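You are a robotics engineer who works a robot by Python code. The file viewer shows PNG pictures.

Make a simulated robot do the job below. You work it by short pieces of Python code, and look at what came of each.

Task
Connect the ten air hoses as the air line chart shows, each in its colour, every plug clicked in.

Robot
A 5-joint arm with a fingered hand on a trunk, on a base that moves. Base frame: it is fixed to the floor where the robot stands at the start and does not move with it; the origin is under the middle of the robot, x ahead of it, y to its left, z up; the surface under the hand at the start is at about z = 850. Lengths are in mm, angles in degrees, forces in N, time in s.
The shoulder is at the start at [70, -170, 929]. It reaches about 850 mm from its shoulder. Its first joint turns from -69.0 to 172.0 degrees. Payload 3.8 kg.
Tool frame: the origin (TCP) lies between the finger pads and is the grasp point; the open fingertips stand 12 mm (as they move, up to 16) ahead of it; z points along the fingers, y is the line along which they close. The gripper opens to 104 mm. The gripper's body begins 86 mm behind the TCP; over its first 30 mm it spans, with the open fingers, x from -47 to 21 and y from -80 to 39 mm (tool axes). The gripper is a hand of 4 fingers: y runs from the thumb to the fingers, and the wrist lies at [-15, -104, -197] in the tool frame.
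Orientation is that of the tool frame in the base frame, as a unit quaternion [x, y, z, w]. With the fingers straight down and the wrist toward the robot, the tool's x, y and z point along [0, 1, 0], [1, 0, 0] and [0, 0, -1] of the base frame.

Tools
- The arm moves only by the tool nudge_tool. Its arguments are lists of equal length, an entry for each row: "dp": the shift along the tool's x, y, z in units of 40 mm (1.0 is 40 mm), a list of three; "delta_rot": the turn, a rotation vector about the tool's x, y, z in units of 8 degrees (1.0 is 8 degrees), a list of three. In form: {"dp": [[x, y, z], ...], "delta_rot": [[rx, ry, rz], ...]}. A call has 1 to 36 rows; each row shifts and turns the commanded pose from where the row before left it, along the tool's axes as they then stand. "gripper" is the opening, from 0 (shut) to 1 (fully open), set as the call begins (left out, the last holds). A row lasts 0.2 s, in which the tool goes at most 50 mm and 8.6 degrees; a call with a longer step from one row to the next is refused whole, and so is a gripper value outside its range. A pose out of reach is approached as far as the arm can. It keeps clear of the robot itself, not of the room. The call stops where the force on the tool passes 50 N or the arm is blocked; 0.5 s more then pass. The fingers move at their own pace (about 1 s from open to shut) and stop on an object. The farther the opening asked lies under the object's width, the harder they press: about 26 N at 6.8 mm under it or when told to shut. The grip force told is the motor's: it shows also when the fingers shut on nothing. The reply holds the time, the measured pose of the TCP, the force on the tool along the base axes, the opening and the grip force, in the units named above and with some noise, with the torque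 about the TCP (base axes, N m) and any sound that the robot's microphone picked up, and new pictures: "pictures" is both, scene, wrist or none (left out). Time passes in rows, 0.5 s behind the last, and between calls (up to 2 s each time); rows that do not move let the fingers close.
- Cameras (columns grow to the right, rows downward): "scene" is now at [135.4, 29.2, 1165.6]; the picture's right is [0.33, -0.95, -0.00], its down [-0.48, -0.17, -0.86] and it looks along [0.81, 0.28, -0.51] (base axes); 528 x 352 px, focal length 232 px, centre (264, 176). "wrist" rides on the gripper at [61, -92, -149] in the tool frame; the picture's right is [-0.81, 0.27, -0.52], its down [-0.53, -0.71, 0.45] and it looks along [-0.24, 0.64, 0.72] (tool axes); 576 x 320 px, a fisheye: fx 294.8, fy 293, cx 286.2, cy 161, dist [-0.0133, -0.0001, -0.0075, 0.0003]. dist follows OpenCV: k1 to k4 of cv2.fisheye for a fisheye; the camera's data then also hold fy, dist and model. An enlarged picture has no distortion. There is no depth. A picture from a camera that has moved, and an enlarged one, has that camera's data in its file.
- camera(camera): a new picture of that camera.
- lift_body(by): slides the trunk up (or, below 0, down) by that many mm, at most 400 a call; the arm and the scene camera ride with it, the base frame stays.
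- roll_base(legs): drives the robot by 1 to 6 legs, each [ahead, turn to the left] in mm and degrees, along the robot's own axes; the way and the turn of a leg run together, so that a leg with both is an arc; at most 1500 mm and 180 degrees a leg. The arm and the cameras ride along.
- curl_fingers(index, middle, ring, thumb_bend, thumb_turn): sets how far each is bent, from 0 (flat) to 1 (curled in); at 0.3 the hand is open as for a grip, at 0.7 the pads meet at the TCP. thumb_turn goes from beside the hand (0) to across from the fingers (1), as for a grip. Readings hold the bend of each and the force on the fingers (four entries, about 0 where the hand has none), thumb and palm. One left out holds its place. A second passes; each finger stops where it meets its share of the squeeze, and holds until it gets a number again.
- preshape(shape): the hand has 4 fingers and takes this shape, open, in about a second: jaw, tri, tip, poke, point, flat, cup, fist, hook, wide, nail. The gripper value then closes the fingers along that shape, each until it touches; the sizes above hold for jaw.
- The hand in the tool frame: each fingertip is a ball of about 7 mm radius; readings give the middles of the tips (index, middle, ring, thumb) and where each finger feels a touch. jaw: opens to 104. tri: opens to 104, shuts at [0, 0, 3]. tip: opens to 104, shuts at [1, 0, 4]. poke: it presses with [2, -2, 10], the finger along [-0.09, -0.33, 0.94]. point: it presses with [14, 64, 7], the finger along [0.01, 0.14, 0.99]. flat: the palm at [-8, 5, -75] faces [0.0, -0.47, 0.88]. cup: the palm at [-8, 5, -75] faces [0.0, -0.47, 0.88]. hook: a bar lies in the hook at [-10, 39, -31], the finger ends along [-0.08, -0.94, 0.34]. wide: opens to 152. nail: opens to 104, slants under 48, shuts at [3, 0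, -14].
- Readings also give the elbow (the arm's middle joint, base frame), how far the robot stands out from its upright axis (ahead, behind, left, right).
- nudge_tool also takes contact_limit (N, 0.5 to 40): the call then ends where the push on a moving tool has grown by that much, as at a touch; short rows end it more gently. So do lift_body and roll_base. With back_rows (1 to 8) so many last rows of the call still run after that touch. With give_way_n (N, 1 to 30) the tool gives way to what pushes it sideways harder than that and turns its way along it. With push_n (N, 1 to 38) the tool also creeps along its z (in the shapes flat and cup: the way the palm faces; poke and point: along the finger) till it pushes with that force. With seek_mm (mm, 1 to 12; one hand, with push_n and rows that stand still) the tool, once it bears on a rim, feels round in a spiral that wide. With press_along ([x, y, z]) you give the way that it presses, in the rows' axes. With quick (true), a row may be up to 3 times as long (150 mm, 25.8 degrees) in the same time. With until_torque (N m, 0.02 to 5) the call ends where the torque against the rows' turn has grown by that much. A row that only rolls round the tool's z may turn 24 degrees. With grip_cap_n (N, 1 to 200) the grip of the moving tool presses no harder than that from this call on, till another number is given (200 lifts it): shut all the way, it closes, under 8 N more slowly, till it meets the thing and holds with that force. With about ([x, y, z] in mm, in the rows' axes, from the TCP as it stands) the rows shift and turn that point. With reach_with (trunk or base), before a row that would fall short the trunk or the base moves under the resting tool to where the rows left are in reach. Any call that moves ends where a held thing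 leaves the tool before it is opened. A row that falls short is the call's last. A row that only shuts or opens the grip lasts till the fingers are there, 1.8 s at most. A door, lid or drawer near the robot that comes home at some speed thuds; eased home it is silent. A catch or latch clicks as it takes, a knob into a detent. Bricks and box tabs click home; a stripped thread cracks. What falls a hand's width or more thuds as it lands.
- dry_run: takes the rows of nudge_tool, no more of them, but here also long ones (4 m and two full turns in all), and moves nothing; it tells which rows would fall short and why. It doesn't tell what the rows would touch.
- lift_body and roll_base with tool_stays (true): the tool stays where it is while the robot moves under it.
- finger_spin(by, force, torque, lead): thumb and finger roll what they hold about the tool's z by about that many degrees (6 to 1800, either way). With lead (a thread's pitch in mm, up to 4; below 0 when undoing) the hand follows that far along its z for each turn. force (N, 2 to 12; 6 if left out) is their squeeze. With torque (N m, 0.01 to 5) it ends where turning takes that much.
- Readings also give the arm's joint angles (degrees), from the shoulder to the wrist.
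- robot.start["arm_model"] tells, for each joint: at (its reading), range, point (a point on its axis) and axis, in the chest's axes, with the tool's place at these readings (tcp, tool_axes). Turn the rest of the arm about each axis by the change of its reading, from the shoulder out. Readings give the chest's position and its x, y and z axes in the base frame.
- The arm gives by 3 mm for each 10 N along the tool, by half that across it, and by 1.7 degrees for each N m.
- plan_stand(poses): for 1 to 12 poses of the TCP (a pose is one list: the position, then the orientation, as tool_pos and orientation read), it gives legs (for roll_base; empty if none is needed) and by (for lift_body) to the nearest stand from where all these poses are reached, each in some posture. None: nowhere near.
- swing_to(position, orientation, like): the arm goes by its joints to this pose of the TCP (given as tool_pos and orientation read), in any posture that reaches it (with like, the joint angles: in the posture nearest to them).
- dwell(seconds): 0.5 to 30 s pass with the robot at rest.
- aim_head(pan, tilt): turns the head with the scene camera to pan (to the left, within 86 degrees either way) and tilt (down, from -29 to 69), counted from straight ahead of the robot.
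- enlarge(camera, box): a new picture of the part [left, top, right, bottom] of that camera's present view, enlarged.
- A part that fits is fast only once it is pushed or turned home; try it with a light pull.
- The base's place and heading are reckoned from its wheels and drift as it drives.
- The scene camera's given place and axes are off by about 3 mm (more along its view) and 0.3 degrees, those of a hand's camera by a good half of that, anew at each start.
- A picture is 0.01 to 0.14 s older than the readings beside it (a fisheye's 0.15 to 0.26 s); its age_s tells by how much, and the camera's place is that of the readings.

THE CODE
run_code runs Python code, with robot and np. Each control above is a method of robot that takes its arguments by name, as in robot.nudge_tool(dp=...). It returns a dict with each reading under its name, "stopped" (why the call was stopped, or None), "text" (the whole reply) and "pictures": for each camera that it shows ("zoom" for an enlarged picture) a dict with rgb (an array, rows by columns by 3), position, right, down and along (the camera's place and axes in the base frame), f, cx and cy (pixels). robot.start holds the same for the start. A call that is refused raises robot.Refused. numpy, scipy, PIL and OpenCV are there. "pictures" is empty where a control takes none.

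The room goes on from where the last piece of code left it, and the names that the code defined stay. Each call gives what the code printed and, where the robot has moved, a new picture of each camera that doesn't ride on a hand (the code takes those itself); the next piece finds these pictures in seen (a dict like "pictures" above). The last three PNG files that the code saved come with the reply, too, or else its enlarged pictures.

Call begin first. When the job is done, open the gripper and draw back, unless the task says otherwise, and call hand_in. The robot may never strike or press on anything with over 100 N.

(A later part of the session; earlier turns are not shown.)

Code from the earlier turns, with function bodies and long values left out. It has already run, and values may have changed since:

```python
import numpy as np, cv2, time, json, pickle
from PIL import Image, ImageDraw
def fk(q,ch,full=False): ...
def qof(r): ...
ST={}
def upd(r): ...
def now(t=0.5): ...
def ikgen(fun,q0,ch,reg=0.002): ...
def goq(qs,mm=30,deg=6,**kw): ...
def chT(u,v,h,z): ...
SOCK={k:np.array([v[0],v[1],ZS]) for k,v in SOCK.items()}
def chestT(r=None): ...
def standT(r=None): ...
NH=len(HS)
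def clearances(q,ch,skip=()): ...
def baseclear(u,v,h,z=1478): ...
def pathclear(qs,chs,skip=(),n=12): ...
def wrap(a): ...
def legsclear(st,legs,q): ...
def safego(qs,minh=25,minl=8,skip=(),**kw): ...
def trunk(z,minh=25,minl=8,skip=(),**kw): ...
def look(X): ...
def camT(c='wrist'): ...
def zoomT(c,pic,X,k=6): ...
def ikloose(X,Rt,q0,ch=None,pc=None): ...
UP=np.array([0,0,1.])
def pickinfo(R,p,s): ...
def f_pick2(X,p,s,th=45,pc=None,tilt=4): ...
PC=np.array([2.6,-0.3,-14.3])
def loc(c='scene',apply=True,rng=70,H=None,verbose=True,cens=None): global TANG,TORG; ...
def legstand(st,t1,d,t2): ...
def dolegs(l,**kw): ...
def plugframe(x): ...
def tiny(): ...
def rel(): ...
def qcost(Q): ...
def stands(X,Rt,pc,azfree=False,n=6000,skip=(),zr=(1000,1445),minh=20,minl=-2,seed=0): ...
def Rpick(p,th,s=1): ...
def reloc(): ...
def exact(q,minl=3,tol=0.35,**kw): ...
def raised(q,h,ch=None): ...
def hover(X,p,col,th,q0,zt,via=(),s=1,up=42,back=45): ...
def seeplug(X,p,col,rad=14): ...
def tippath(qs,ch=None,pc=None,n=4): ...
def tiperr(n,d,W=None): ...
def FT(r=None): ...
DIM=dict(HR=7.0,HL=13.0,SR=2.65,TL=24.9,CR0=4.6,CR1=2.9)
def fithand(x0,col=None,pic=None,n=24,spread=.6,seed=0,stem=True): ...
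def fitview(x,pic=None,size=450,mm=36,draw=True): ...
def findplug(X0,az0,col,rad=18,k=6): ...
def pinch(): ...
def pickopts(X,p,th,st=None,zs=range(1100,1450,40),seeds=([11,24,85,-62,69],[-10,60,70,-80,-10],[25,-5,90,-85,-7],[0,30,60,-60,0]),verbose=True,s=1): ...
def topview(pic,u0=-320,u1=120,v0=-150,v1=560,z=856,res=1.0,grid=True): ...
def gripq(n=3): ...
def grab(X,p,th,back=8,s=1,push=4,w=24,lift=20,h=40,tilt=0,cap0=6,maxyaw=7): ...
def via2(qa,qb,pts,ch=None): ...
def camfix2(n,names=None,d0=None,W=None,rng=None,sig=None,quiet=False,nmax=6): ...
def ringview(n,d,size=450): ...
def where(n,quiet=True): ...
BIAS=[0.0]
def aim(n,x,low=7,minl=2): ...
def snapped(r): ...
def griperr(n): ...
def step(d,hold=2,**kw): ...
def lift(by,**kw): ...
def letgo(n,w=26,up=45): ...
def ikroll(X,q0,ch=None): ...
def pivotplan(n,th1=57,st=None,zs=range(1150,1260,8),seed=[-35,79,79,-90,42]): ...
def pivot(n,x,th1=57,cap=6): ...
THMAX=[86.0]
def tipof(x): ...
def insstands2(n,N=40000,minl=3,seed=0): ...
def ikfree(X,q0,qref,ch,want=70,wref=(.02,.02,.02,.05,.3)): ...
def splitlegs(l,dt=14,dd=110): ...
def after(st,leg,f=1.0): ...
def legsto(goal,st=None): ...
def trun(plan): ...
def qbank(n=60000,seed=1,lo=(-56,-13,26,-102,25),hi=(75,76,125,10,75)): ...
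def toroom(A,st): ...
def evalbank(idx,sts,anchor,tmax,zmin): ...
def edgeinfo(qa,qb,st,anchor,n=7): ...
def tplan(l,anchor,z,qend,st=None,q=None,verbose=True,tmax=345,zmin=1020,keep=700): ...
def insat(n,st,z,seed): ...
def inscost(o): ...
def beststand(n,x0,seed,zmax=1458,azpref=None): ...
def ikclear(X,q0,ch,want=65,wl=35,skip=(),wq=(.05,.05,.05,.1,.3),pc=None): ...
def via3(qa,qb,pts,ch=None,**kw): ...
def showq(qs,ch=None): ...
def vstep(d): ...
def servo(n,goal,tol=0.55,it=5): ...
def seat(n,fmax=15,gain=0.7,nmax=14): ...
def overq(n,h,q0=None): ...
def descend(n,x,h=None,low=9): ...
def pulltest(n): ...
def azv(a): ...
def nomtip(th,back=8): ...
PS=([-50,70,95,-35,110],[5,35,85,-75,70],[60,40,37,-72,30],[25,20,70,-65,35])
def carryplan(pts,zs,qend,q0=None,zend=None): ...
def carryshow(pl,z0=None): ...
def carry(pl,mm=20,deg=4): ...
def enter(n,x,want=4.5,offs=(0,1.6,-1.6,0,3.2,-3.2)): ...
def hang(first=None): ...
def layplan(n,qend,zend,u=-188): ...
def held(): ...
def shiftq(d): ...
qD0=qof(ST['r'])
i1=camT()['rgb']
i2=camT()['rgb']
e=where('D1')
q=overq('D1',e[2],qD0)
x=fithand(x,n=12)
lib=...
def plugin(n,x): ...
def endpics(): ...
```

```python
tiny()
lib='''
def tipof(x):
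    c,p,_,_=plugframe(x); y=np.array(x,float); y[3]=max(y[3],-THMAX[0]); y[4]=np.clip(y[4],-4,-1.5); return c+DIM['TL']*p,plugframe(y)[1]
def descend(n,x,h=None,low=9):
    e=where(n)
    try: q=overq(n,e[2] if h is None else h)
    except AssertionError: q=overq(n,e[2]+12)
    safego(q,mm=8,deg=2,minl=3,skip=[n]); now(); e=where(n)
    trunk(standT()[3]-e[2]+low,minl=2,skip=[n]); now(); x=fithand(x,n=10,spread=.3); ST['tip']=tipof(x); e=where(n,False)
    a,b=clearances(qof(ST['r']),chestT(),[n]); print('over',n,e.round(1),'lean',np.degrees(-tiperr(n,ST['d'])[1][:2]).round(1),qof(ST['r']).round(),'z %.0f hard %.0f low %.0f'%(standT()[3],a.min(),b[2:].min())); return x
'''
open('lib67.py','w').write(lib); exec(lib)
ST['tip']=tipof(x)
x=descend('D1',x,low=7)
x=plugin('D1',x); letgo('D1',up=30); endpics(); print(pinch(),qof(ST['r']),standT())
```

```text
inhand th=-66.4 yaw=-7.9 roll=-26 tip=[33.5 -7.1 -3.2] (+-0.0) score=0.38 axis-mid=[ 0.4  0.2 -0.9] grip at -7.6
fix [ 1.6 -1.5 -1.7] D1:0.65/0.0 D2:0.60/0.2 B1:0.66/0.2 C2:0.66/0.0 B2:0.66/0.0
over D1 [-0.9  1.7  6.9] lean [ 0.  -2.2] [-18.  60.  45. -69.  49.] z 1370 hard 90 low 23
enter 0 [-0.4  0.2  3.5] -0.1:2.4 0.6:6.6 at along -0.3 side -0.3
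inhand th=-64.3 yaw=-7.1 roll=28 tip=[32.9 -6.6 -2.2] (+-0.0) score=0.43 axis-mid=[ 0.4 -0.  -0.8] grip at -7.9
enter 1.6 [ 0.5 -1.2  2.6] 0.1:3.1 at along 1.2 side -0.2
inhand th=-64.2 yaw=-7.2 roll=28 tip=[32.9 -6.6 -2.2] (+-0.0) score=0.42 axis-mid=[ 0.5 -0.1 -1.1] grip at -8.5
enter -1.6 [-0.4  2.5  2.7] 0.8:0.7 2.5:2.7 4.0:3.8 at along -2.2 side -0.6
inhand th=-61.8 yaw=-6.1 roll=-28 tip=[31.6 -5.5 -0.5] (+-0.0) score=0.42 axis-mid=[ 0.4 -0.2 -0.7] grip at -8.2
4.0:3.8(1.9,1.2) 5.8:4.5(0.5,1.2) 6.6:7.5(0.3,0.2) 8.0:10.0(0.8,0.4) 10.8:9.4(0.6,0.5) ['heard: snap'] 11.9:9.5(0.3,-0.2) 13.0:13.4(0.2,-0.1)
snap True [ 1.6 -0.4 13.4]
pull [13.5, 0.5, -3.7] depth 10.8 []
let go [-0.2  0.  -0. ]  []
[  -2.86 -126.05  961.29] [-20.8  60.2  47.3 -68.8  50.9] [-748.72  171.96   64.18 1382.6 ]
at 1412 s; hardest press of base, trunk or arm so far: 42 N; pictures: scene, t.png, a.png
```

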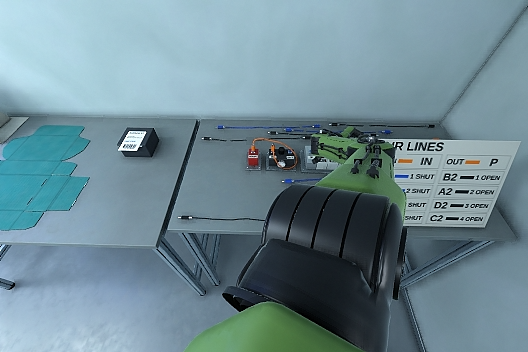

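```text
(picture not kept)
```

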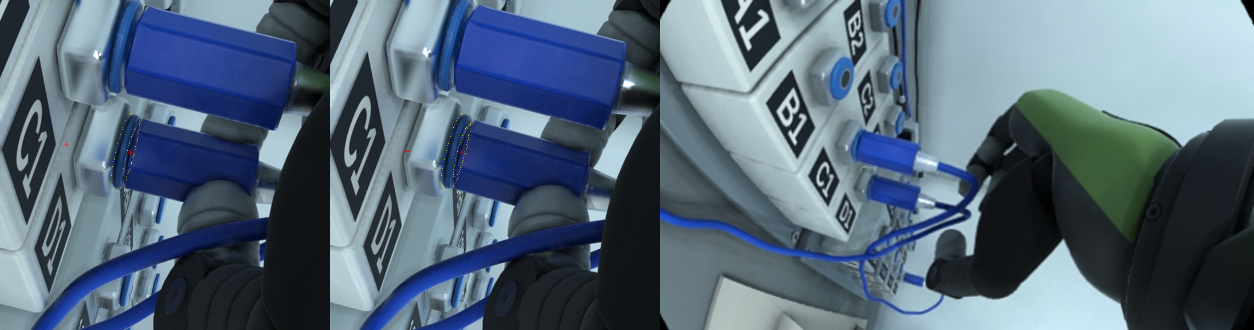

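```python
tiny()
lib='''
def survey():
    trunk(1470,minl=0); now()
    qs=via2(qof(ST['r']),[-20,50,110,-95,75],[(-40,10,1120),(-100,130,1120)]); safego(qs,mm=30); now()
    return topview(camT(),-320,150,-250,450)
'''
open('lib68.py','w').write(lib); exec(lib)
lift(50,contact_limit=4); now(); print(FT()); i1=camT()['rgb']
tv=survey()
Image.fromarray(np.hstack([cv2.resize(i1,(846,470)),tv])).save('a.png')
```

```text
[-0.31 -0.1  -0.07]
at 1423 s; hardest press of base, trunk or arm so far: 42 N; pictures: scene, t.png, a.png
```

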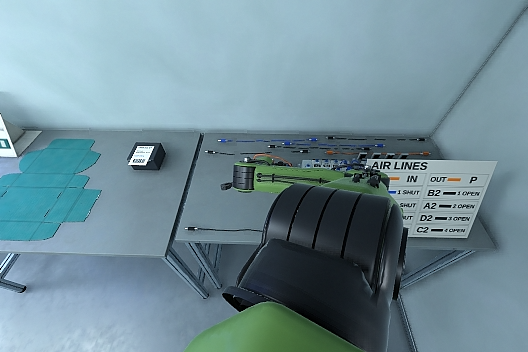

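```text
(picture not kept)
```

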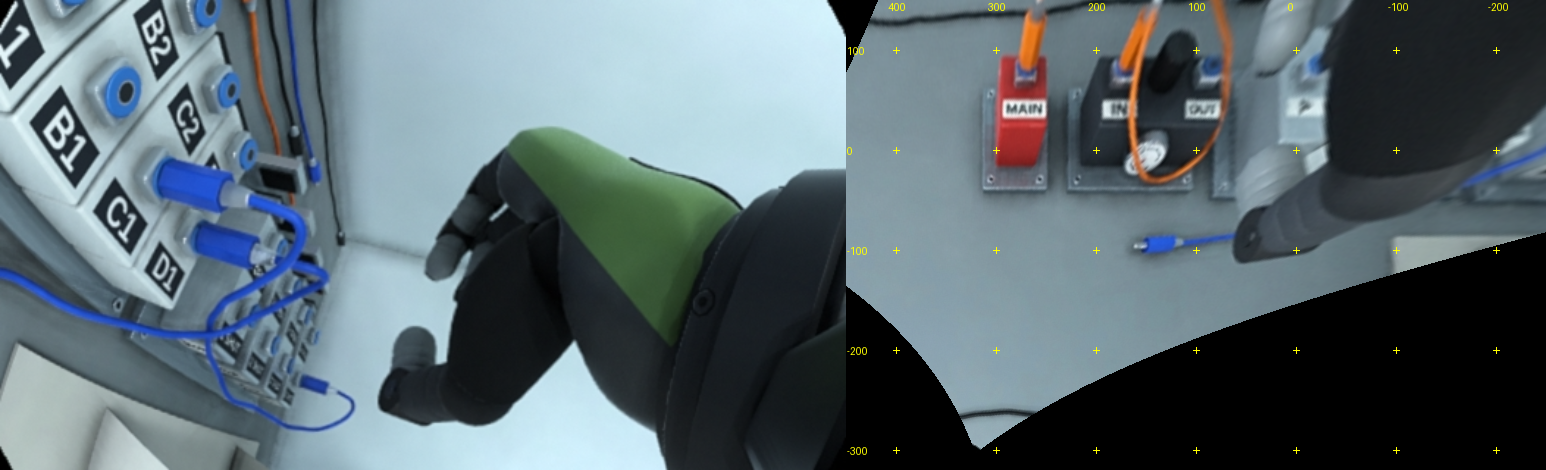

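```python
tiny()
X,p=seeplug(np.array([-94,137,856.1]),azv(97),'b')
o=pickopts(X-8*p,p,88,zs=range(1200,1450,20),seeds=PS[:2])
if o: a,b=clearances(o[0][2],chT(*standT()[:3],o[0][1])); print(b[:NH].round())
st=standT()
for dd,t in ((0,4),(0,8),(-30,4),(-30,8)):
    b=legstand(st,0,dd,t); print('==',dd,t); pickopts(X-8*p,p,88,st=np.r_[b,0],zs=range(1260,1450,20),seeds=PS[:2])
```

```text
plug [-94.29 137.19 856.1 ] az 96.4 score 162 off [-0.15 -0.35  1.26]
cost 0.74 z 1340 [-63.  83.  91. -31. 134.] hard 135 {'th': 88.4, 'yaw': -0.1, 'tilt': -0.0}
cost 2.35 z 1360 [-52.  71.  86. -26. 120.] hard 119 {'th': 84.7, 'yaw': 0.8, 'tilt': 1.1}
[  1.   1.   6.  11.  19.  26.   8.  24.  38.  56.  73.  11.  14.  19.  25.  25.  35.  62.  50.  74. 104. 131. 140.]
== 0 4
cost 0.41 z 1380 [-52.  67.  82. -26. 119.] hard 129 {'th': 86.7, 'yaw': 0.3, 'tilt': 0.5}
cost 0.44 z 1360 [-61.  75.  87. -29. 129.] hard 138 {'th': 89.0, 'yaw': -0.3, 'tilt': -0.2}
== 0 8
cost 0.02 z 1400 [-52.  62.  77. -25. 118.] hard 138 {'th': 88.3, 'yaw': -0.1, 'tilt': -0.1}
cost 0.10 z 1420 [-46.  57.  72. -22. 111.] hard 137 {'th': 87.5, 'yaw': 0.1, 'tilt': 0.3}
== -30 4
cost 0.86 z 1340 [-65.  84.  89. -30. 140.] hard 138 {'th': 88.4, 'yaw': -0.2, 'tilt': 0.3}
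cost 2.76 z 1360 [-53.  71.  84. -25. 124.] hard 119 {'th': 84.3, 'yaw': 0.9, 'tilt': 1.1}
== -30 8
cost 0.31 z 1360 [-62.  75.  84. -28. 134.] hard 138 {'th': 88.3, 'yaw': -0.1, 'tilt': -0.1}
cost 0.81 z 1380 [-53.  67.  79. -25. 123.] hard 128 {'th': 86.1, 'yaw': 0.5, 'tilt': 0.7}
at 1423 s; hardest press of base, trunk or arm so far: 42 N; pictures: t.png
```

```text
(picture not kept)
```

```python
tiny()
dolegs([0,0,5]); now()
o=pickopts(X-8*p,p,88,zs=range(1340,1440,10),seeds=PS[:2])
X,p=hover(X,p,'b',88,o[0][2],o[0][1])
x0=grab(X,p,88,back=9); now(1); print(gripq())
x=fithand(x0); ST['tip']=tipof(x)
Image.fromarray(np.hstack([cv2.resize(ST['pv'],(450,450)),fitview(x)])).save('a.png')
```

```text
legs [[0.0, 5.0]] stand [-749.2  174.1   69.4 1471.2] 
cost 0.06 z 1380 [-55.  68.  82. -27. 121.] hard 133 {'th': 87.8, 'yaw': 0.1, 'tilt': 0.1}
cost 0.21 z 1390 [-51.  64.  80. -25. 117.] hard 131 {'th': 87.1, 'yaw': 0.2, 'tilt': 0.4}
pick q [-54.  67.  83. -27. 121.] {'th': 87.1, 'yaw': 0.2, 'tilt': 0.3}
plug [-95.08 138.05 856.1 ] az 94.4 score 183 off [ 0.4  -0.27  1.93]
grab [88.0, 0.1, 0.0] down [ 2.  -0.6  2.5] (0.8, 0.2) on table (1.3, 13.6, 26.4) lifted (0.3, 13.8, 25.4)
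(0.3, 14.1, 26.5)
inhand th=-89.3 yaw=-1.0 roll=-26 tip=[ 37.3  -1.7 -13.9] (+-0.1) score=0.37 axis-mid=[-0.  -0.   0.6] grip at -8.8
at 1442 s; hardest press of base, trunk or arm so far: 42 N; pictures: scene, t.png, a.png
```

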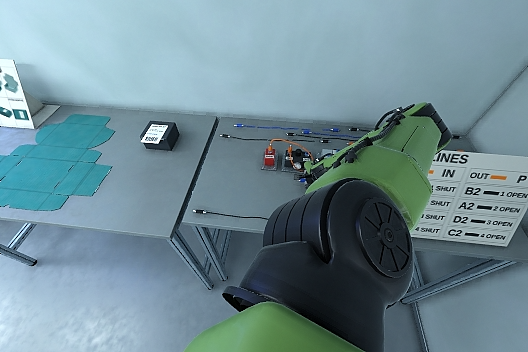

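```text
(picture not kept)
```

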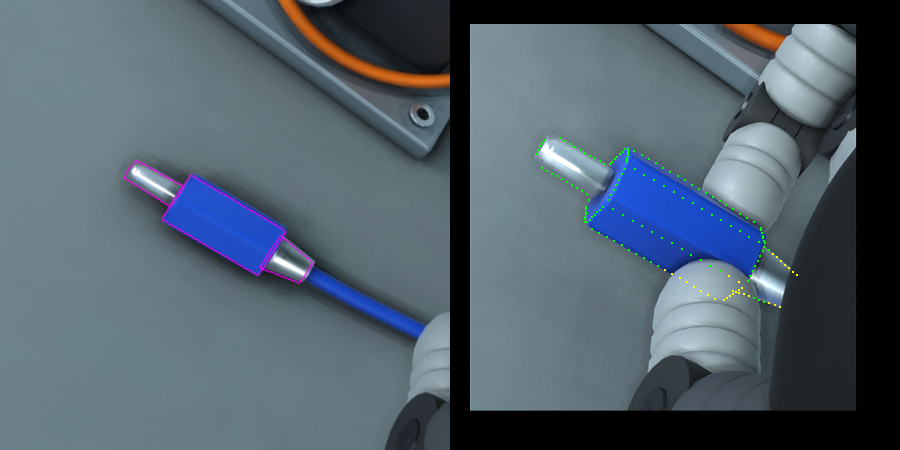

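```python
tiny()
lib='''
def setbias(x): BIAS[0]=float(np.interp(-x[3],[62,68,74,87],[-1.5,-1.1,0,0.4]))
def tailtoP(x,turn=0,th1=59,n='P'):
    trunk(1478,minl=0); held(); q0=qof(ST['r']); X0=pinch()
    safego(ikroll(np.array([min(X0[0],-110),X0[1]-15,1070.]),q0+[0,0,0,-25,-15]),mm=20,deg=4); held()
    if abs(turn)>0.5: dolegs([0,0,turn]); held()
    x=fithand(x,n=12); ST['tip']=tipof(x); qP,zP=pivotplan(n,th1)
    pl=carryplan([(-100,100,1050),(-45,70,1040)],[1410,1350],qP,zend=zP+95); carry(pl); return x
def dopivot(x,th1=59,n='P'):
    x=aim(n,x); setbias(x); x=enter(n,x); x=fithand(x,n=8,stem=False); return pivot(n,x,th1)
'''
open('lib69.py','w').write(lib); exec(lib)
x=tailtoP(x,-5); x=dopivot(x); now(2); x=fithand(x,n=12); ST['tip']=tipof(x)
Image.fromarray(np.hstack([cv2.resize(camT()['rgb'],(810,450)),fitview(x)])).save('a.png')
g,qI=beststand('3S',[-377,110,37,1455],[0,42,30,-92,62])
```

```text
legs [[0.0, -5.0]] stand [-748.6  173.3   64.2 1478.4] 
inhand th=-89.1 yaw=-1.0 roll=-23 tip=[ 37.2  -2.  -14.4] (+-0.0) score=0.41 axis-mid=[0.  0.1 0. ] grip at -9.0
pivot plan cost 0.79 z 1206 [-39.  82.  86. -92.  44.] [   9.   66.   59. -104.   31.] low [16. 24. 28. 26. 17. 15. 19. 20. 13.] hard 108
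inhand th=-88.6 yaw=-0.6 roll=-15 tip=[ 36.9  -1.5 -13.3] (+-0.0) score=0.44 axis-mid=[-0.  -0.   1.4] grip at -8.9
fix [ 1.7 -1.8 -1.6] P:0.66/0.0 A1:0.66/0.0 A2:0.66/0.1 B1:0.64/0.1 B2:0.64/0.1 C2:0.61/0.3
inhand th=-88.5 yaw=-0.7 roll=-15 tip=[ 36.9  -1.5 -13.1] (+-0.0) score=0.45 axis-mid=[-0.   0.   1.5] grip at -8.9
fix [ 1.8 -2.  -0.5] P:0.84/0.0 A1:0.81/0.1 A2:0.53/3.6 OUT:0.81/0.1 B1:0.80/0.2
over P [ 0.8 -0.1  9.8] lean [-0.1 -0.1]
enter 0 [ 0.5 -0.6  2.4] 1.3:-0.2 3.4:0.8 3.8:2.2 5.6:3.0 at along 0.3 side -0.0
inhand th=-87.5 yaw=-1.5 roll=-13 tip=[ 36.5  -1.9 -12.6] (+-0.0) score=0.46 axis-mid=[-0.1  0.2  1.3] grip at -8.0
pivot F [[-0.8, -0.1, 0.3], [-0.7, -0.1, 0.8], [-0.5, 0.1, 0.5]] out -0.3 []
inhand th=-65.3 yaw=-3.7 roll=-30 tip=[33.4 -3.7  0.1] (+-0.0) score=0.45 axis-mid=[ 0.2  0.2 -0.3] grip at -8.2
(1.2, 12.8, 26.0)
inhand th=-65.3 yaw=-3.8 roll=-30 tip=[33.4 -3.8  0. ] (+-0.0) score=0.46 axis-mid=[ 0.2  0.1 -0.4] grip at -8.2
3S stand [-390.  102.   37. 1458.] cost 1.20 [  5.  42.  24. -98.  64.] e 0.0 hard 55 low 15 arm 68 base 53 az -132
at 1485 s; hardest press of base, trunk or arm so far: 42 N; pictures: scene, t.png, a.png
```

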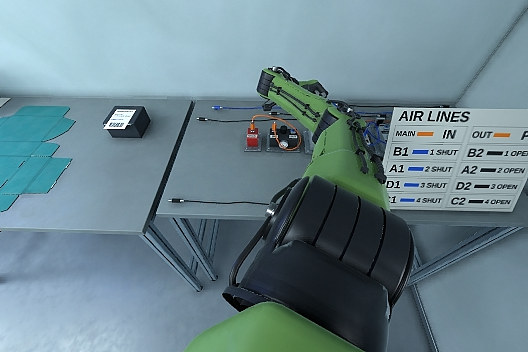

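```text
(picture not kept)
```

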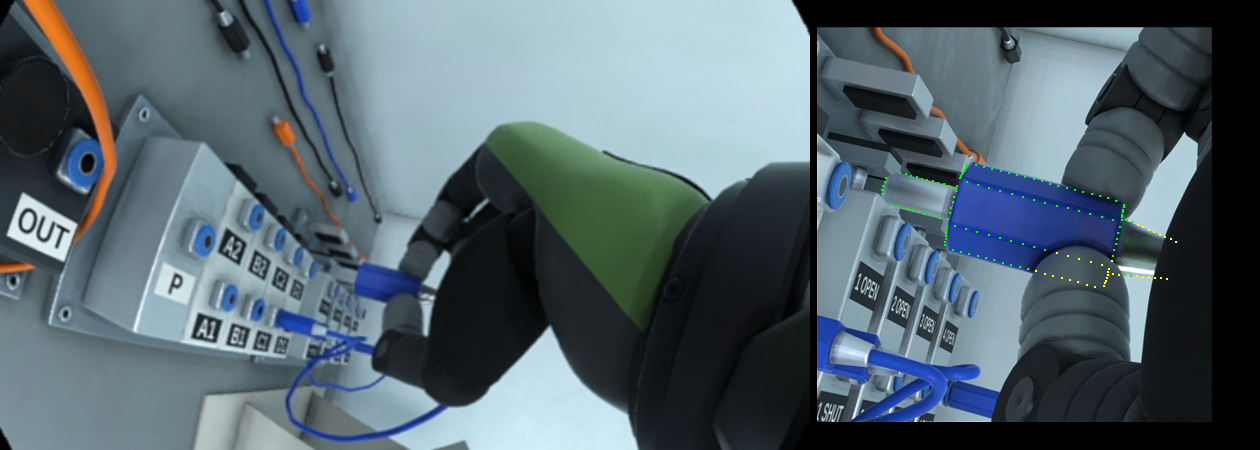

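```python
tiny()
lib='''
def transit(n,goal,anchor,qI,**kw):
    chg=chT(*goal[:3],1474); qe=ikclear(SOCK[n]+[130,150,150],np.array([-21,55,105,-100,50.]),chg)
    trunk(1474); l=legsto(goal); l[0]*=1.02; plan=tplan(l,anchor,1474,qe,verbose=False,**kw)
    dr=[i for i,(q_,leg) in enumerate(plan) if leg[0]]; k=dr[0]+max(1,len(dr)//2)
    trun(plan[:k]); H=look([10,0,900]); loc(H=H); ST['mid']=zoomT('scene',H,[0,-120,900],2.6)['rgb']
    l=legsto(goal); l[2]*=1.0; plan=tplan(l,anchor,standT()[3],qe,verbose=False,**kw); trun(plan); H=look([10,100,900]); loc(H=H); print(standT().round(1),qof(ST['r']),pinch().round())
def cylplan(n,x,qI):
    trunk(1482); x=fithand(x,n=12); ST['tip']=tipof(x); st=standT(); L=[]
    for z in range(1400,1465,6): o2=insat(n,st,z,qI); L.append((inscost(o2),z,o2))
    c,z,o2=min(L,key=lambda a:a[0]); print('cost %.2f z %d'%(c,z),o2[0].round(),'e %.1f hard %.0f low %.0f arm %.0f base %.0f az %.0f'%o2[1:])
    qH=ikclear(SOCK[n]+[0,0,50],o2[0],chestT(),pc=ST['tip'][0]); X0=pinch(); X1=SOCK[n]+[0,0,85]
    qs=via3(qof(ST['r']),qH,[X0+(X1-X0)*t+[0,0,8] for t in (0.4,0.75)]); showq(qs); print(np.round(pathclear([qof(ST['r'])]+qs,chestT()))); return x,qs,o2[0]
'''
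open('lib70.py','w').write(lib); exec(lib)
transit('3S',g,'D1',qI)
x,qs,qI=cylplan('3S',x,qI)
Image.fromarray(np.hstack([ST['mid'],cv2.resize(camT()['rgb'],(634,352))])).save('a.png')
```

```text
cost 7.9 bad [] hard 73 low 155 tether 311 last [ 87. 152. 205.] base 63 end [-392.   92.   36. 1474.]
stand [-574.7  124.3  -14.7 1477.2] (0.1, 13.1, 26.3)
loc n=12/12 score=0.87 rot=1.64 shift=[ 6.23 21.8 ] res=0.8 MAIN IN OUT P A1 A2 B1 C1 D1 B2 C2 4O
cost 4.0 bad [] hard 81 low 162 tether 276 last [ 82. 155. 210.] base 53 end [-390.  102.   37. 1477.]
stand [-384.4   99.2   38.5 1476.7] (1.2, 12.7, 25.9)
loc n=5/5 score=0.88 rot=-0.85 shift=[-0.29 -5.48] res=0.8 MAIN IN OUT A2 B2
[-385.6  100.9   37.6 1477.4] [-25.5  57.  119.3 -90.9  55.7] [ 166. -101. 1082.]
inhand th=-72.3 yaw=-1.2 roll=-25 tip=[35.7 -2.3 -4.2] (+-0.0) score=0.44 axis-mid=[-0.4  0.7  1.3] grip at -9.0
cost 2.33 z 1424 [  10.   44.   17. -102.   57.] e 0.0 hard 59 low 11 arm 59 base 51 az -139
[ -32.   56.  113. -104.   56.] [  99. -201. 1058.] x [ 0.13  0.63 -0.77] z [-0.26 -0.72 -0.64] hard 107 low 137
[  21.   44.   14. -104.   11.] [  42. -293. 1017.] x [-0.11  0.62 -0.77] z [-0.99 -0.13  0.03] hard 24 low 82
[  11.   45.   16. -103.   57.] [  -1. -350.  995.] x [ 0.3  -0.03 -0.95] z [-0.95 -0.03 -0.3 ] hard 74 low 50
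[ 19.  50. 118.]
at 1541 s; hardest press of base, trunk or arm so far: 42 N; pictures: scene, t.png, a.png
```

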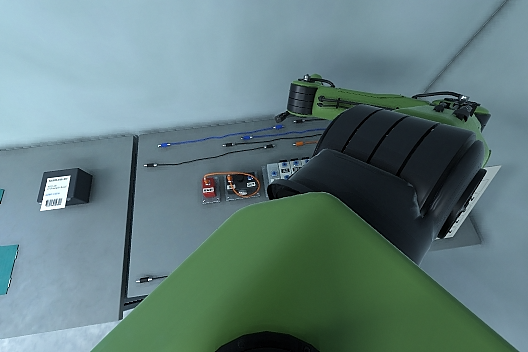

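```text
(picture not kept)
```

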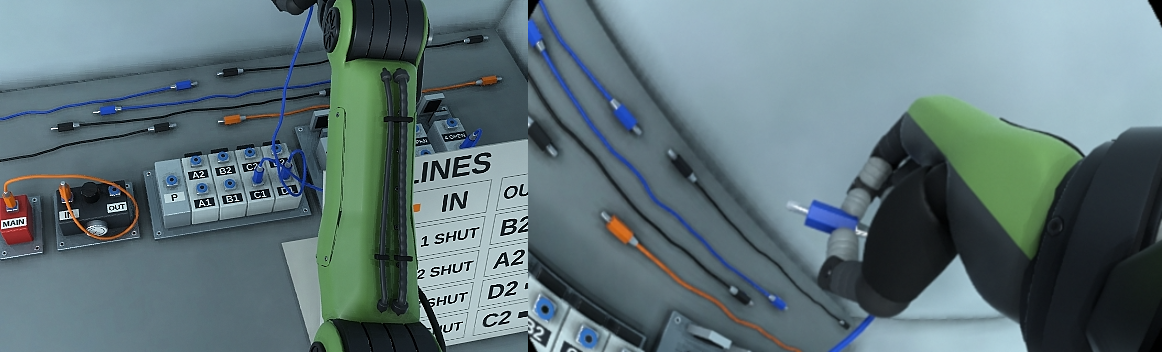

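```python
tiny()
q0=qof(ST['r']); qH=qs[-1]
for path in ([q0,qH],[q0,[-25,52,85,-103,57],qH],[q0,[-15,52,70,-104,57],qH]):
    print(tippath(path,n=4),np.round(pathclear(path,chestT())))
```

```text
[[197, -214, 1051], [168, -306, 1023], [94, -354, 1001], [-1, -350, 995]] [ 37.  50. 118.]
[[162, -157, 1063], [147, -211, 1045], [123, -263, 1031], [92, -310, 1024], [90, -347, 1016], [70, -368, 1008], [38, -370, 1000], [-1, -350, 995]] [ 67.  50. 118.]
[[176, -168, 1065], [169, -233, 1049], [147, -291, 1039], [112, -339, 1033], [94, -361, 1023], [68, -370, 1012], [35, -367, 1002], [-1, -350, 995]] [ 59.  50. 118.]
at 1541 s; hardest press of base, trunk or arm so far: 42 N; pictures: t.png
```

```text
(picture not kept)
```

```python
tiny()
safego([np.array([-25,52,85,-103,57.]),qH],mm=15,deg=3); now(); held(); print(FT())
x=fithand(x,n=16); ST['tip']=tipof(x); ST['d']=camfix2('3S'); print(tiperr('3S',ST['d'],ST['W']))
Image.fromarray(np.hstack([cv2.resize(ST['W']['rgb'],(900,500)),ringview('3S',ST['d'],500)])).save('a.png')
```

```text
[0.09 0.25 0.42]
inhand th=-72.0 yaw=-3.2 roll=-28 tip=[35.4 -3.6 -4.4] (+-0.0) score=0.39 axis-mid=[-0.1 -0.1  0.2] grip at -9.1
fix [ 2.9 -1.5 -0.9] 3S:0.69/0.0 3O:0.66/0.1 2S:0.66/0.1 2O:0.64/0.1 4O:0.67/0.1
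(array([ 0.18, -3.02, 50.35]), array([-0.  ,  0.03, -1.  ]))
at 1550 s; hardest press of base, trunk or arm so far: 42 N; pictures: scene, t.png, a.png
```

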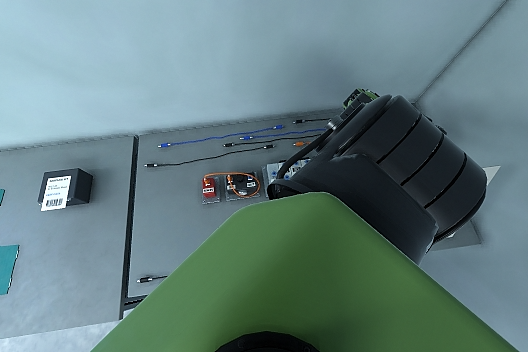

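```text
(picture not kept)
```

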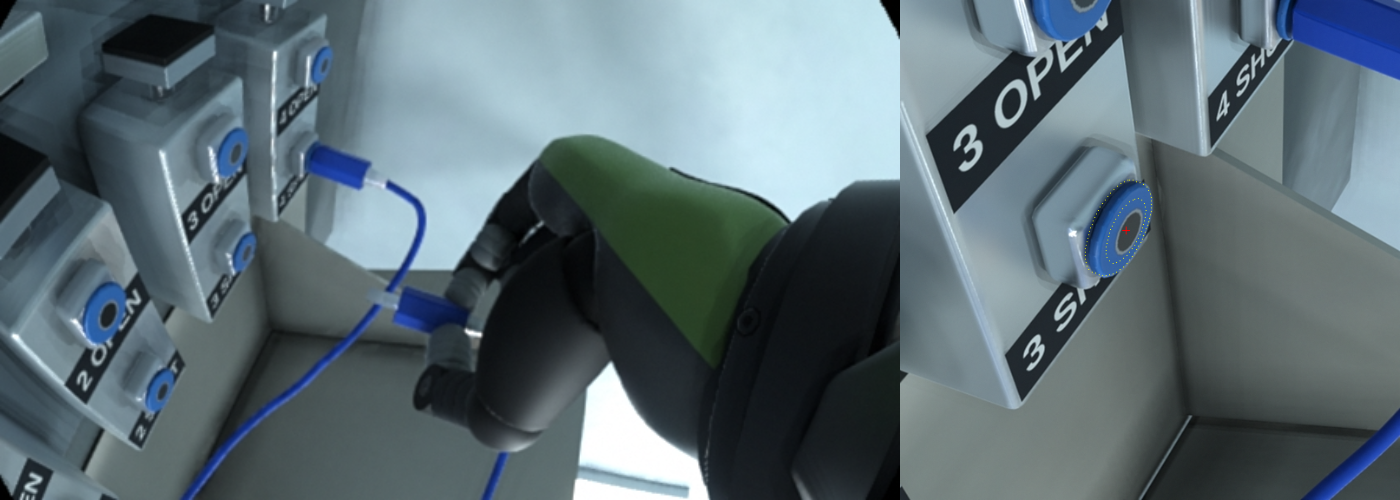

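```python
tiny()
x=descend('3S',x); setbias(x)
x=plugin('3S',x); letgo('3S',up=min(45,1482-standT()[3])); endpics(); print(pinch(),qof(ST['r']),standT())
```

```text
inhand th=-71.8 yaw=-3.1 roll=-28 tip=[35.3 -3.6 -4.2] (+-0.2) score=0.37 axis-mid=[-0.1 -0.1  0.2] grip at -9.1
fix [ 3.2 -2.4 -0.2] 3S:0.66/0.0 3O:0.62/0.1 2S:0.61/0.1 2O:0.64/0.1 4O:0.66/0.0
over 3S [0.4 0.2 9.7] lean [0.4 0.1] [  10.   44.   17. -104.   59.] z 1441 hard 70 low 23
enter 0 [ 0.4 -0.2  2.4] 1.5:0.9 2.8:2.7 4.9:3.2 at along -0.7 side -0.8
inhand th=-71.7 yaw=-5.5 roll=-26 tip=[34.3 -4.3 -3.6] (+-0.2) score=0.39 axis-mid=[-0.3  0.5  1.1] grip at -8.4
4.9:3.2(0.3,-0.9) 6.0:5.9(-0.1,0.1) 7.2:8.2(0.0,-0.1) 8.5:10.7(0.4,-0.3) ['heard: snap'] 11.4:8.7(0.1,0.2) 12.5:11.9(0.1,0.1) 13.4:15.6(0.5,0.0)
snap True [-1.4  1.8 15.6]
pull [16.5, 1.4, -7.1] depth 9.4 []
let go [0.4 0.1 0. ]  []
[  -1.8  -347.59  977.3 ] [  10.    44.6   17.1 -104.6   58.5] [-385.34  100.09   37.58 1461.7 ]
at 1574 s; hardest press of base, trunk or arm so far: 42 N; pictures: scene, t.png, a.png
```

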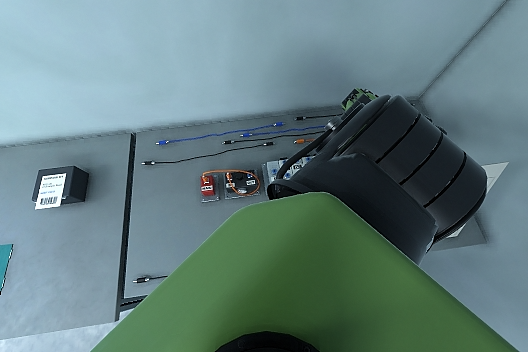

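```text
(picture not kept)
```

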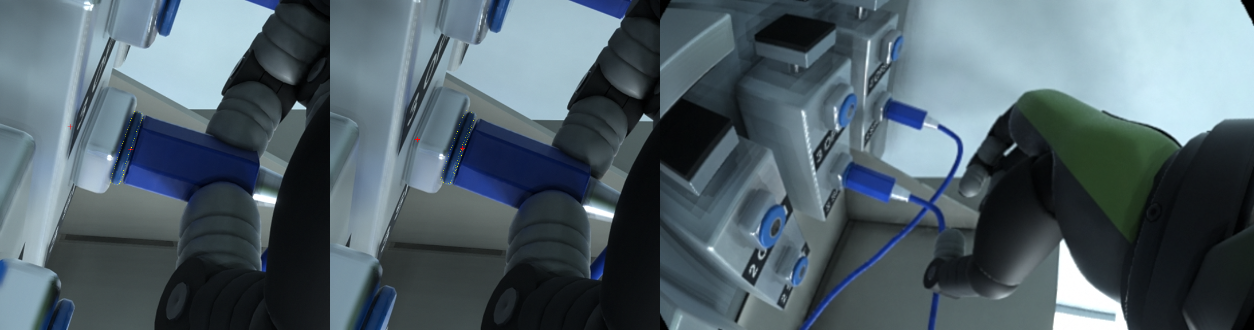

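```python
tiny()
trunk(1482,minl=0); qb=np.array([-25.5,57,119,-91,55.])
safego([qH,np.array([-25,52,85,-103,57.])],mm=12,deg=3,minl=3); now(); print(FT()); i1=camT()['rgb']
safego(qb,mm=20,deg=4); now()
for nm,XX in (('b3',[225,452]),('b4',[207,119])):
    X_=np.r_[XX,856.1]; p_=azv(90); T=stands(X_+2*UP-8*p_,Rpick(p_,88),PC,n=30000,minh=5); T=T[qcost(T[:,4:9])<0.3]; print(nm,len(T))
    for ref in ((-750,160,65),(-560,130,-10),(-450,110,35)):
        D=np.hypot(T[:,0]-ref[0],T[:,1]-ref[1])+2*np.abs(T[:,2]-ref[2])+3*np.maximum(0,60-T[:,11])
        for t in T[np.argsort(D)[:2]]: print('  ',ref,t.round(0).astype(int).tolist())
Image.fromarray(cv2.resize(i1,(864,480))).save('a.png')
```

```text
[-0.09  0.25  0.14]
b3 222
   (-750, 160, 65) [-623, 194, 65, 1007, 70, 45, 38, -79, 27, 16, 6, 67, 5, 3]
   (-750, 160, 65) [-624, 169, 68, 1042, 69, 46, 33, -74, 29, 16, 6, 67, 4, 3]
   (-560, 130, -10) [-559, 132, 67, 1237, 46, 36, 38, -61, 46, 16, 6, 97, 4, 3]
   (-560, 130, -10) [-562, 141, 64, 1177, 48, 35, 47, -71, 43, 16, 6, 68, 4, 3]
   (-450, 110, 35) [-488, 105, 70, 1280, 31, 35, 57, -69, 58, 16, 6, 63, 4, 3]
   (-450, 110, 35) [-496, 122, 69, 1296, 31, 34, 54, -65, 57, 16, 6, 72, 4, 3]
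b4 744
   (-750, 160, 65) [-650, 102, 30, 1016, 77, 21, 31, -72, 11, 34, 6, 102, 1, 3]
   (-750, 160, 65) [-644, 94, 30, 1010, 76, 21, 36, -76, 12, 34, 6, 97, 2, 3]
   (-560, 130, -10) [-560, 133, 20, 1254, 45, 10, 51, -60, 15, 34, 6, 97, 1, 3]
   (-560, 130, -10) [-566, 131, 19, 1164, 50, 10, 60, -74, 14, 34, 6, 76, 1, 3]
   (-450, 110, 35) [-451, 107, 33, 1400, 14, 19, 69, -51, 35, 12, 6, 67, 5, 3]
   (-450, 110, 35) [-453, 116, 33, 1427, 15, 19, 63, -45, 34, 26, 6, 59, 2, 3]
at 1584 s; hardest press of base, trunk or arm so far: 42 N; pictures: scene, t.png, a.png
```

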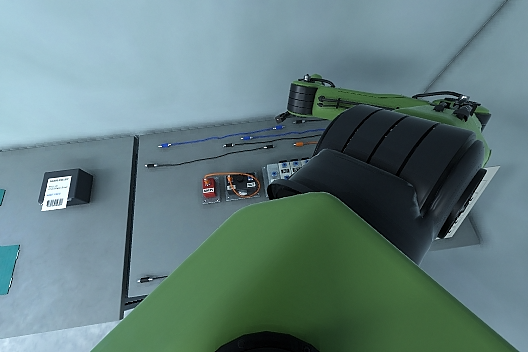

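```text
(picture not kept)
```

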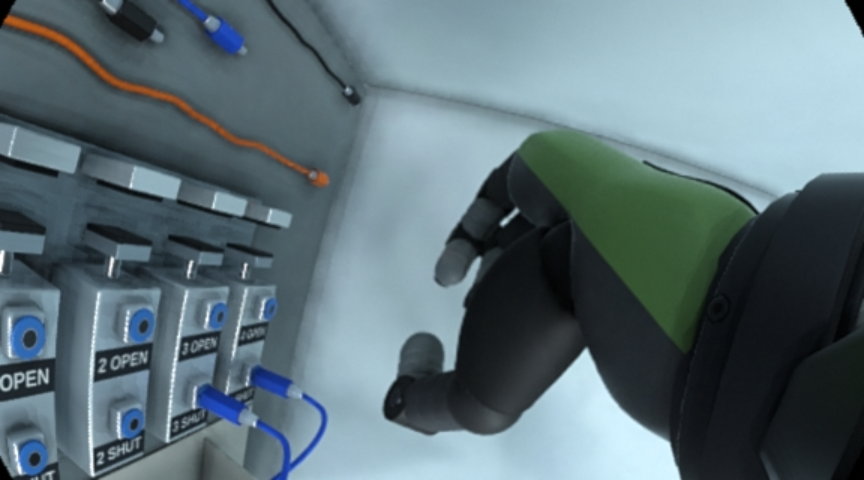

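```python
tiny()
lib='''
QM1=np.array([-15,45,128,-40,45.]); QFOLD=np.array([-25,30,132,10,20.])
def leave(goal,fold=True):
    if fold: safego([QM1,QFOLD],mm=30)
    l=legsto(goal); l[0]*=1.02; dolegs([l[0],l[1]*0.5,0]); H=look([10,0,900]); loc(H=H,verbose=False); ST['mid']=zoomT('scene',H,[0,-120,900],2.6)['rgb']
    st=standT(); l=legsto(goal)
    if abs(l[0])>12: d=np.array(goal[:2])-st[:2]; l=[0,d@azv(st[2])[:2],wrap(goal[2]-st[2])]
    dolegs(l); reloc(); print(standT().round(1))
'''
open('lib71.py','w').write(lib); exec(lib)
leave([-530,125,67])
X,p,sc=findplug([225,452,856],90,'b')
def pickopts2(X,p,th=88,st=None,zs=range(1000,1450,15),seeds=PS,k=3):
    st=standT() if st is None else st; out=[]
    for z in zs:
        if baseclear(*st[:3],z).min()<25: continue
        ch=chT(*st[:3],z)
        for s0 in seeds:
            q,e=ikgen(f_pick2(X+2*UP-8*p,p,1,th=th,tilt=0),s0,ch); R=fk(q,ch)[1]
            if e>0.6 or R[2,2]>-0.5: continue
            a,b=clearances(q,ch); c=(5*e)**2+qcost(q)[0]+(0.05*max(0,55-a[NH:].min()))**2+(0.03*max(0,60-b[NH:].min()))**2
            if not any(o[1]==z and np.abs(o[2]-q).max()<2 for o in out): out.append((c,z,q,a.min(),pickinfo(R,p,1)))
    out.sort(key=lambda a:a[0])
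    for o in out[:k]: print('cost %.2f z %d'%o[:2],o[2].round(),'hard %.0f'%o[3],o[4])
    return out
o=pickopts2(X,p)
Image.fromarray(np.hstack([ST['mid'],cv2.resize(ST['pv'],(352,352))])).save('a.png')
```

```text
legs [[0.0, -48.0], [-73.0, 0.0]] stand [-452.8  116.9  -12.5 1486. ] 
legs [[0.0, 3.0], [-75.0, 0.0], [0.0, 75.0]] stand [-530.1  124.5   69.2 1485.2] 
[-533.9  121.1   67.7 1485.2]
head sees [221.9 452.3] az 93 score 164
cost 0.04 z 1285 [ 40.  34.  40. -57.  48.] hard 19 {'th': 88.4, 'yaw': -0.2, 'tilt': 0.1}
cost 0.12 z 1300 [ 41.  34.  36. -53.  48.] hard 19 {'th': 87.6, 'yaw': 0.1, 'tilt': -0.0}
cost 0.21 z 1270 [ 40.  35.  44. -61.  48.] hard 19 {'th': 89.1, 'yaw': -0.4, 'tilt': 0.2}
at 1602 s; hardest press of base, trunk or arm so far: 42 N; pictures: scene, t.png, a.png
```

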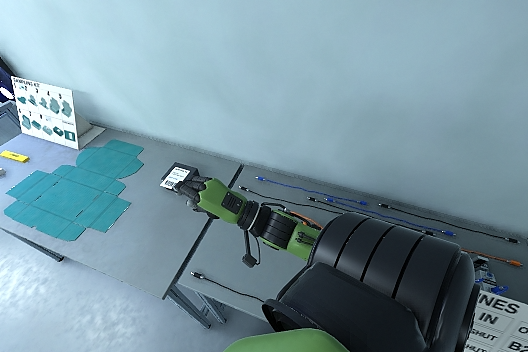

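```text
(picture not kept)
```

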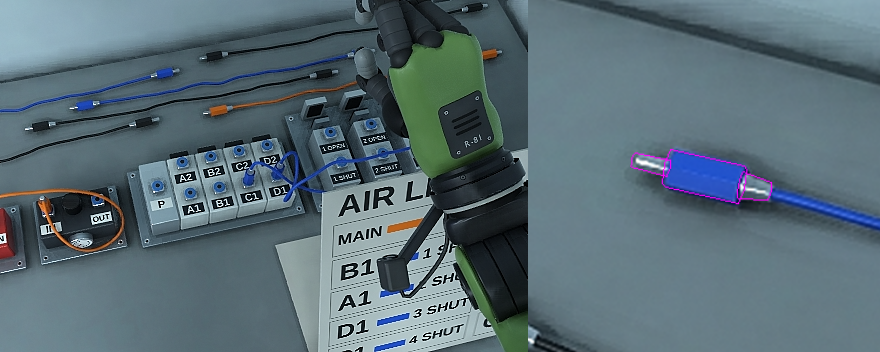

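```python
tiny()
lib='''
MINH=[25]
def safego(qs,minh=None,minl=8,skip=(),**kw):
    if np.ndim(qs)==1: qs=[qs]
    c=pathclear([qof(ST['r'])]+list(qs),chestT(),skip)
    if c[0]<(MINH[0] if minh is None else minh) or c[1]<minl or c[2]<25: raise Exception(f'path not clear {c}')
    r=goq(qs,**kw)
    if r['stopped']: print('STOP',r['stopped'])
    return r
def trunk(z,minh=None,minl=8,skip=(),**kw):
    c,C=chestT(); q=qof(ST['r']); d=z-c[2]
    cl=pathclear([q,q],[(c,C),(c+[0,0,d],C)],skip); st=standT()
    if cl[0]<(MINH[0] if minh is None else minh) or cl[1]<minl or baseclear(*st[:3],z)[-2:].min()<15: raise Exception(f'trunk path not clear {cl}')
    r=ST['r']
    while abs(d)>0.3:
        s=float(np.clip(d,-400,400)); r=upd(robot.lift_body(by=s,**kw)); d-=s
        if r['stopped']: print('STOP',r['stopped']); break
    return r
def hover2(X,p,col,q0,zt,via=None,side=0,up=42,back=45):
    st=standT(); ch=chT(*st[:3],zt); Rt=fk(q0,ch)[1]; zv=min(zt+up,1482); qv=ikloose(X+up*UP-back*p-[side,0,0],Rt,q0,chT(*st[:3],zv))
    if st[3]<zv: trunk(zv)
    qh=raised(qv,max(0,130-(standT()[3]-zv)),chestT()); qa=qof(ST['r']); path=[qh]
    if pathclear([qa,qh],chestT())[0]<40:
        P,R=fk((qa+qh)/2,chestT()); path=[ikclear(P+R@PC-[60,0,0],(qa+qh)/2,chestT(),want=90),qh]
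    safego((via or [])+path,mm=35,deg=6)
    if standT()[3]>zv+3: trunk(zv)
    exact(qv,mm=25); now(); return seeplug(X,p,col)
'''
open('lib72.py','w').write(lib); exec(lib)
X,p=hover2(X,p,'b',o[0][2],o[0][1],side=30)
W=camT(); tv=topview(W,150,330,330,560,z=850,res=0.4)
Image.fromarray(np.hstack([cv2.resize(W['rgb'],(810,450)),tv])).save('a.png')
```

```text
plug [219.35 450.83 856.1 ] az 92.1 score 181 off [ 0.65 -1.35  0.67]
at 1610 s; hardest press of base, trunk or arm so far: 42 N; pictures: scene, t.png, a.png
```

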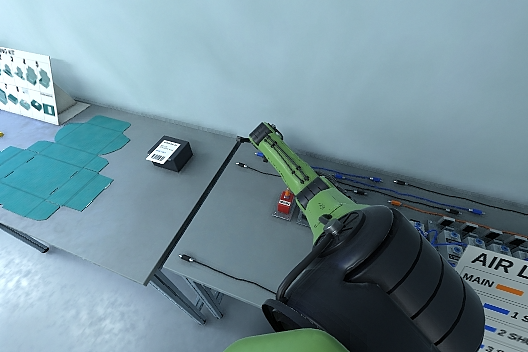

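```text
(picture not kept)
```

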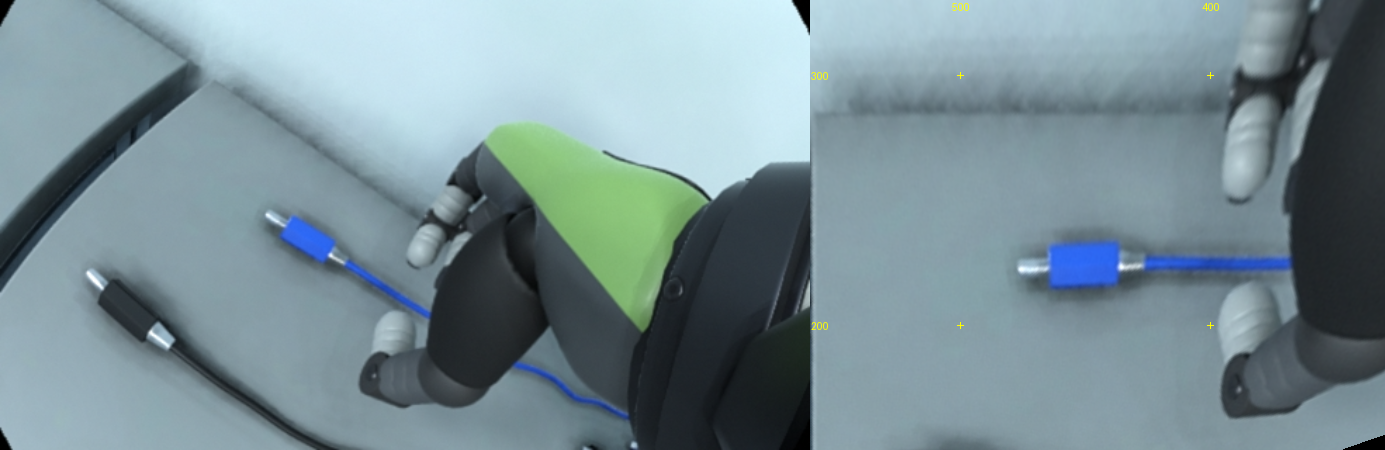

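```python
tiny()
MINH[0]=10
x0=grab(X,p,88,back=9); now(1); print(gripq(),FT())
x=fithand(x0); ST['tip']=tipof(x); fv=fitview(x)
lift(40); safego(shiftq([-40,0,0]),mm=10); MINH[0]=25; held()
trunk(1478); q0=qof(ST['r']); print(pinch(),q0)
qs=via3(q0,np.array([75,25,55,-65,50.]),[(150,440,1200),(140,440,1400)]); showq(qs); print(np.round(pathclear([q0]+qs,chestT())))
l=legsto([-749,172,64]); print(l,legsclear(standT(),[[0,l[0]],[l[1],0],[0,l[2]]],qs[-1]))
Image.fromarray(fv).save('a.png')
```

```text
grab [88.1, -0.1, -0.2] down [-0.3 -0.2  2.2] (1.1, 0.0) on table (1.5, 14.9, 25.6) lifted (0.1, 12.7, 26.0)
(0.4, 13.4, 25.6) [ 0.23 -0.28 -0.47]
inhand th=-89.1 yaw=-0.9 roll=-26 tip=[ 37.4  -2.8 -14.1] (+-0.0) score=0.37 axis-mid=[ 0.   0.2 -0.4] grip at -8.9
[ 179.25  441.68 1045.97] [ 29.4  33.3  58.5 -67.5  55. ]
[ 15.  45.  99. -75.  53.] [ 150.  440. 1200.] x [-0.31  0.95  0.  ] z [ 0.34  0.11 -0.93] hard 102 low 268
[ 22.  58. 116. -80.  51.] [ 140.  440. 1400.] x [-0.4   0.91 -0.03] z [ 0.62  0.25 -0.74] hard 122 low 324
[ 75.  25.  55. -65.  50.] [ 179.  670. 1500.] x [-0.27  0.73  0.63] z [ 0.15  0.68 -0.72] hard 68 low 433
[ 35. 189. 238.]
[np.float64(-80.71254949249453), np.float64(-222.95772732393135), np.float64(77.00371490578743)] (np.float64(90.04117309104339), np.float64(-103.96794811063103), (np.float64(-748.9999999999997), np.float64(172.00000000000006), np.float64(64.00000000000001)))
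at 1628 s; hardest press of base, trunk or arm so far: 42 N; pictures: scene, t.png, a.png
```

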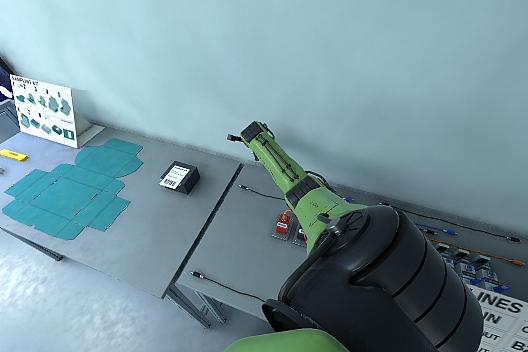

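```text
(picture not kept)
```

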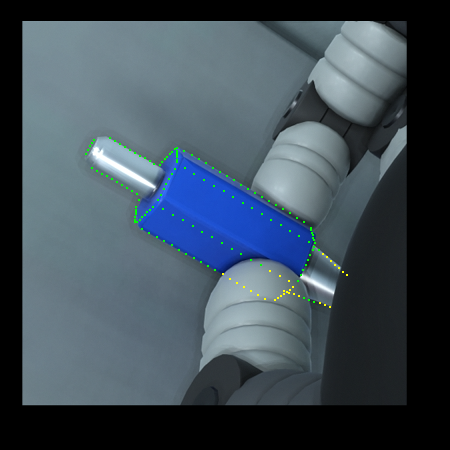

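```python
tiny()
Qb,Pp,Rb,Cb,rb=qbank(40000,2,(20,-10,40,-100,30),(115,60,130,0,85))
rad=np.hypot(Cb[:,:,0],Cb[:,:,1]).max(1); k=(Pp[:,2]>130)&(Pp[:,2]<230)
hose=np.hypot(Cb[:,NH:,0]-Pp[:,None,0],Cb[:,NH:,1]-Pp[:,None,1])-rb[NH:]; hose=np.where(Cb[:,NH:,2]<Pp[:,None,2]+30,hose,999).min(1)
k&=(hose>70)&(Rb[:,2,2]<-0.5); idx=np.nonzero(k)[0]; idx=idx[np.argsort(rad[idx])][:6]
for i in idx: print(Qb[i].round(),Pp[i].round(),rad[i].round(),hose[i].round(),Rb[i][:,0].round(1),Rb[i][:,2].round(1),np.round(legsclear(standT(),[[0,l[0]],[l[1],0],[0,l[2]]],Qb[i])[:2]))
```

```text
[ 62.  -0. 125. -98.  34.] [ 586. -136.  135.] 621.0 140.0 [0.  0.8 0.6] [ 0.8  0.3 -0.5] [ 90. 168.]
[ 61.  31. 126. -98.  32.] [ 549. -344.  150.] 663.0 145.0 [0.4 0.9 0.3] [ 0.8 -0.2 -0.5] [ 90. 154.]
[ 67.  13. 118. -99.  44.] [ 604. -234.  163.] 667.0 152.0 [0.2 0.7 0.6] [ 0.8  0.2 -0.5] [ 90. 149.]
[ 80.  -9.  97. -99.  52.] [645. -54. 211.] 670.0 160.0 [0.1 0.6 0.8] [ 0.6  0.6 -0.5] [ 90. 146.]
[ 77.  -5. 102. -97.  43.] [642. -90. 196.] 670.0 160.0 [0.  0.7 0.7] [ 0.7  0.5 -0.5] [ 90. 145.]
[ 67.  12. 114. -97.  48.] [ 622. -230.  150.] 683.0 157.0 [0.2 0.7 0.7] [ 0.8  0.3 -0.5] [ 90. 133.]
at 1628 s; hardest press of base, trunk or arm so far: 42 N; pictures: t.png
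```

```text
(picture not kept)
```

```python
tiny()
QHIGH=np.array([67,13,118,-99,44.])
qs=via3(q0,QHIGH,[(185,440,1150),(180,440,1270),(160,440,1390),(60,480,1530)],want=50); showq(qs); print(np.round(pathclear([q0]+qs,chestT())))
safego(qs,mm=20,deg=4); held(); now(2)
leave([-749,172,64],fold=False); held(); print(gripq(1))
qh=ikroll(np.array([-150,440,1390.]),[10,65,125,-98,70]); q0=qof(ST['r']); print(pinch()); qs=via2(q0,qh,[(-230,540,1520)]); showq(qs)
Image.fromarray(ST['mid']).save('a.png')
```

```text
[ 26.  39.  79. -78.  53.] [ 185.  440. 1150.] x [-0.11  0.99  0.01] z [ 0.15  0.03 -0.99] hard 61 low 262
[ 28.  45.  95. -87.  50.] [ 180.  440. 1270.] x [-0.16  0.99  0.03] z [ 0.32  0.08 -0.94] hard 72 low 281
[ 35.  49. 106. -94.  48.] [ 160.  440. 1390.] x [-0.2   0.98  0.09] z [ 0.45  0.18 -0.87] hard 96 low 306
[ 48.  41. 123. -98.  46.] [  60.  480. 1530.] x [-0.43  0.84  0.33] z [ 0.5   0.53 -0.68] hard 198 low 325
[ 67.  13. 118. -99.  44.] [ -85.  590. 1636.] x [-0.62  0.47  0.63] z [ 0.12  0.85 -0.52] hard 332 low 409
[ 56. 189. 238.]
legs [[0.0, -83.0], [-110.0, 0.0]] stand [-638.6  152.5  -16.5 1476.9] 
legs [[0.0, 5.0], [-112.0, 0.0], [0.0, 74.0]] stand [-748.6  170.9   65.7 1476.8] 
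[-749.   170.4   63.9 1476.8]
(0.7, 15.8, 25.5)
[-270.8   608.29 1636.59]
[ 44.  29. 133. -97.  57.] [-230.  540. 1520.] x [-0.48  0.64  0.6 ] z [ 0.33  0.76 -0.56] hard 409 low 370
[ 17.  55. 133. -95.  70.] [-150.  440. 1390.] x [-0.3   0.92  0.26] z [ 0.52  0.39 -0.76] hard 260 low 386
at 1659 s; hardest press of base, trunk or arm so far: 42 N; pictures: scene, t.png, a.png
```

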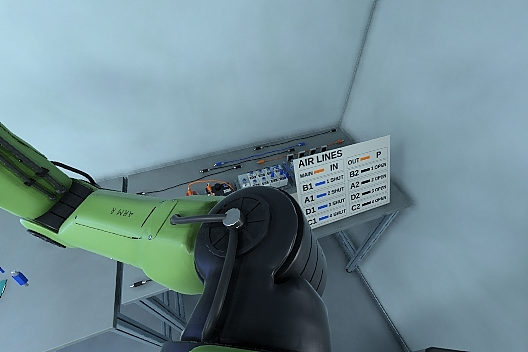

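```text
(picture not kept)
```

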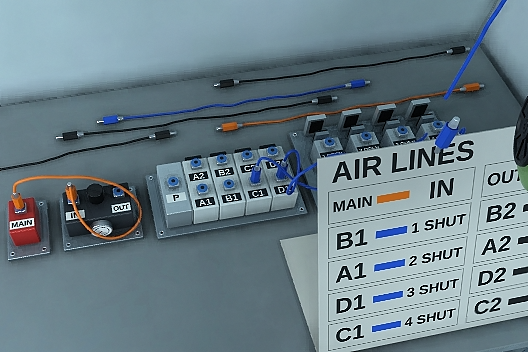

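```python
tiny()
X0=pinch(); H=look(X0-[0,0,430]); ims=[]
for i in range(6):
    now(0.5 if i<3 else 2); H=camT('scene'); ims.append(cv2.resize(zoomT('scene',H,X0-[0,0,440],4)['rgb'],(450,300)))
print(FT())
Image.fromarray(np.vstack([np.hstack(ims[:3]),np.hstack(ims[3:])])).save('a.png')
```

```text
[-0.11 -0.05 -0.29]
at 1673 s; hardest press of base, trunk or arm so far: 42 N; pictures: scene, t.png, a.png
```

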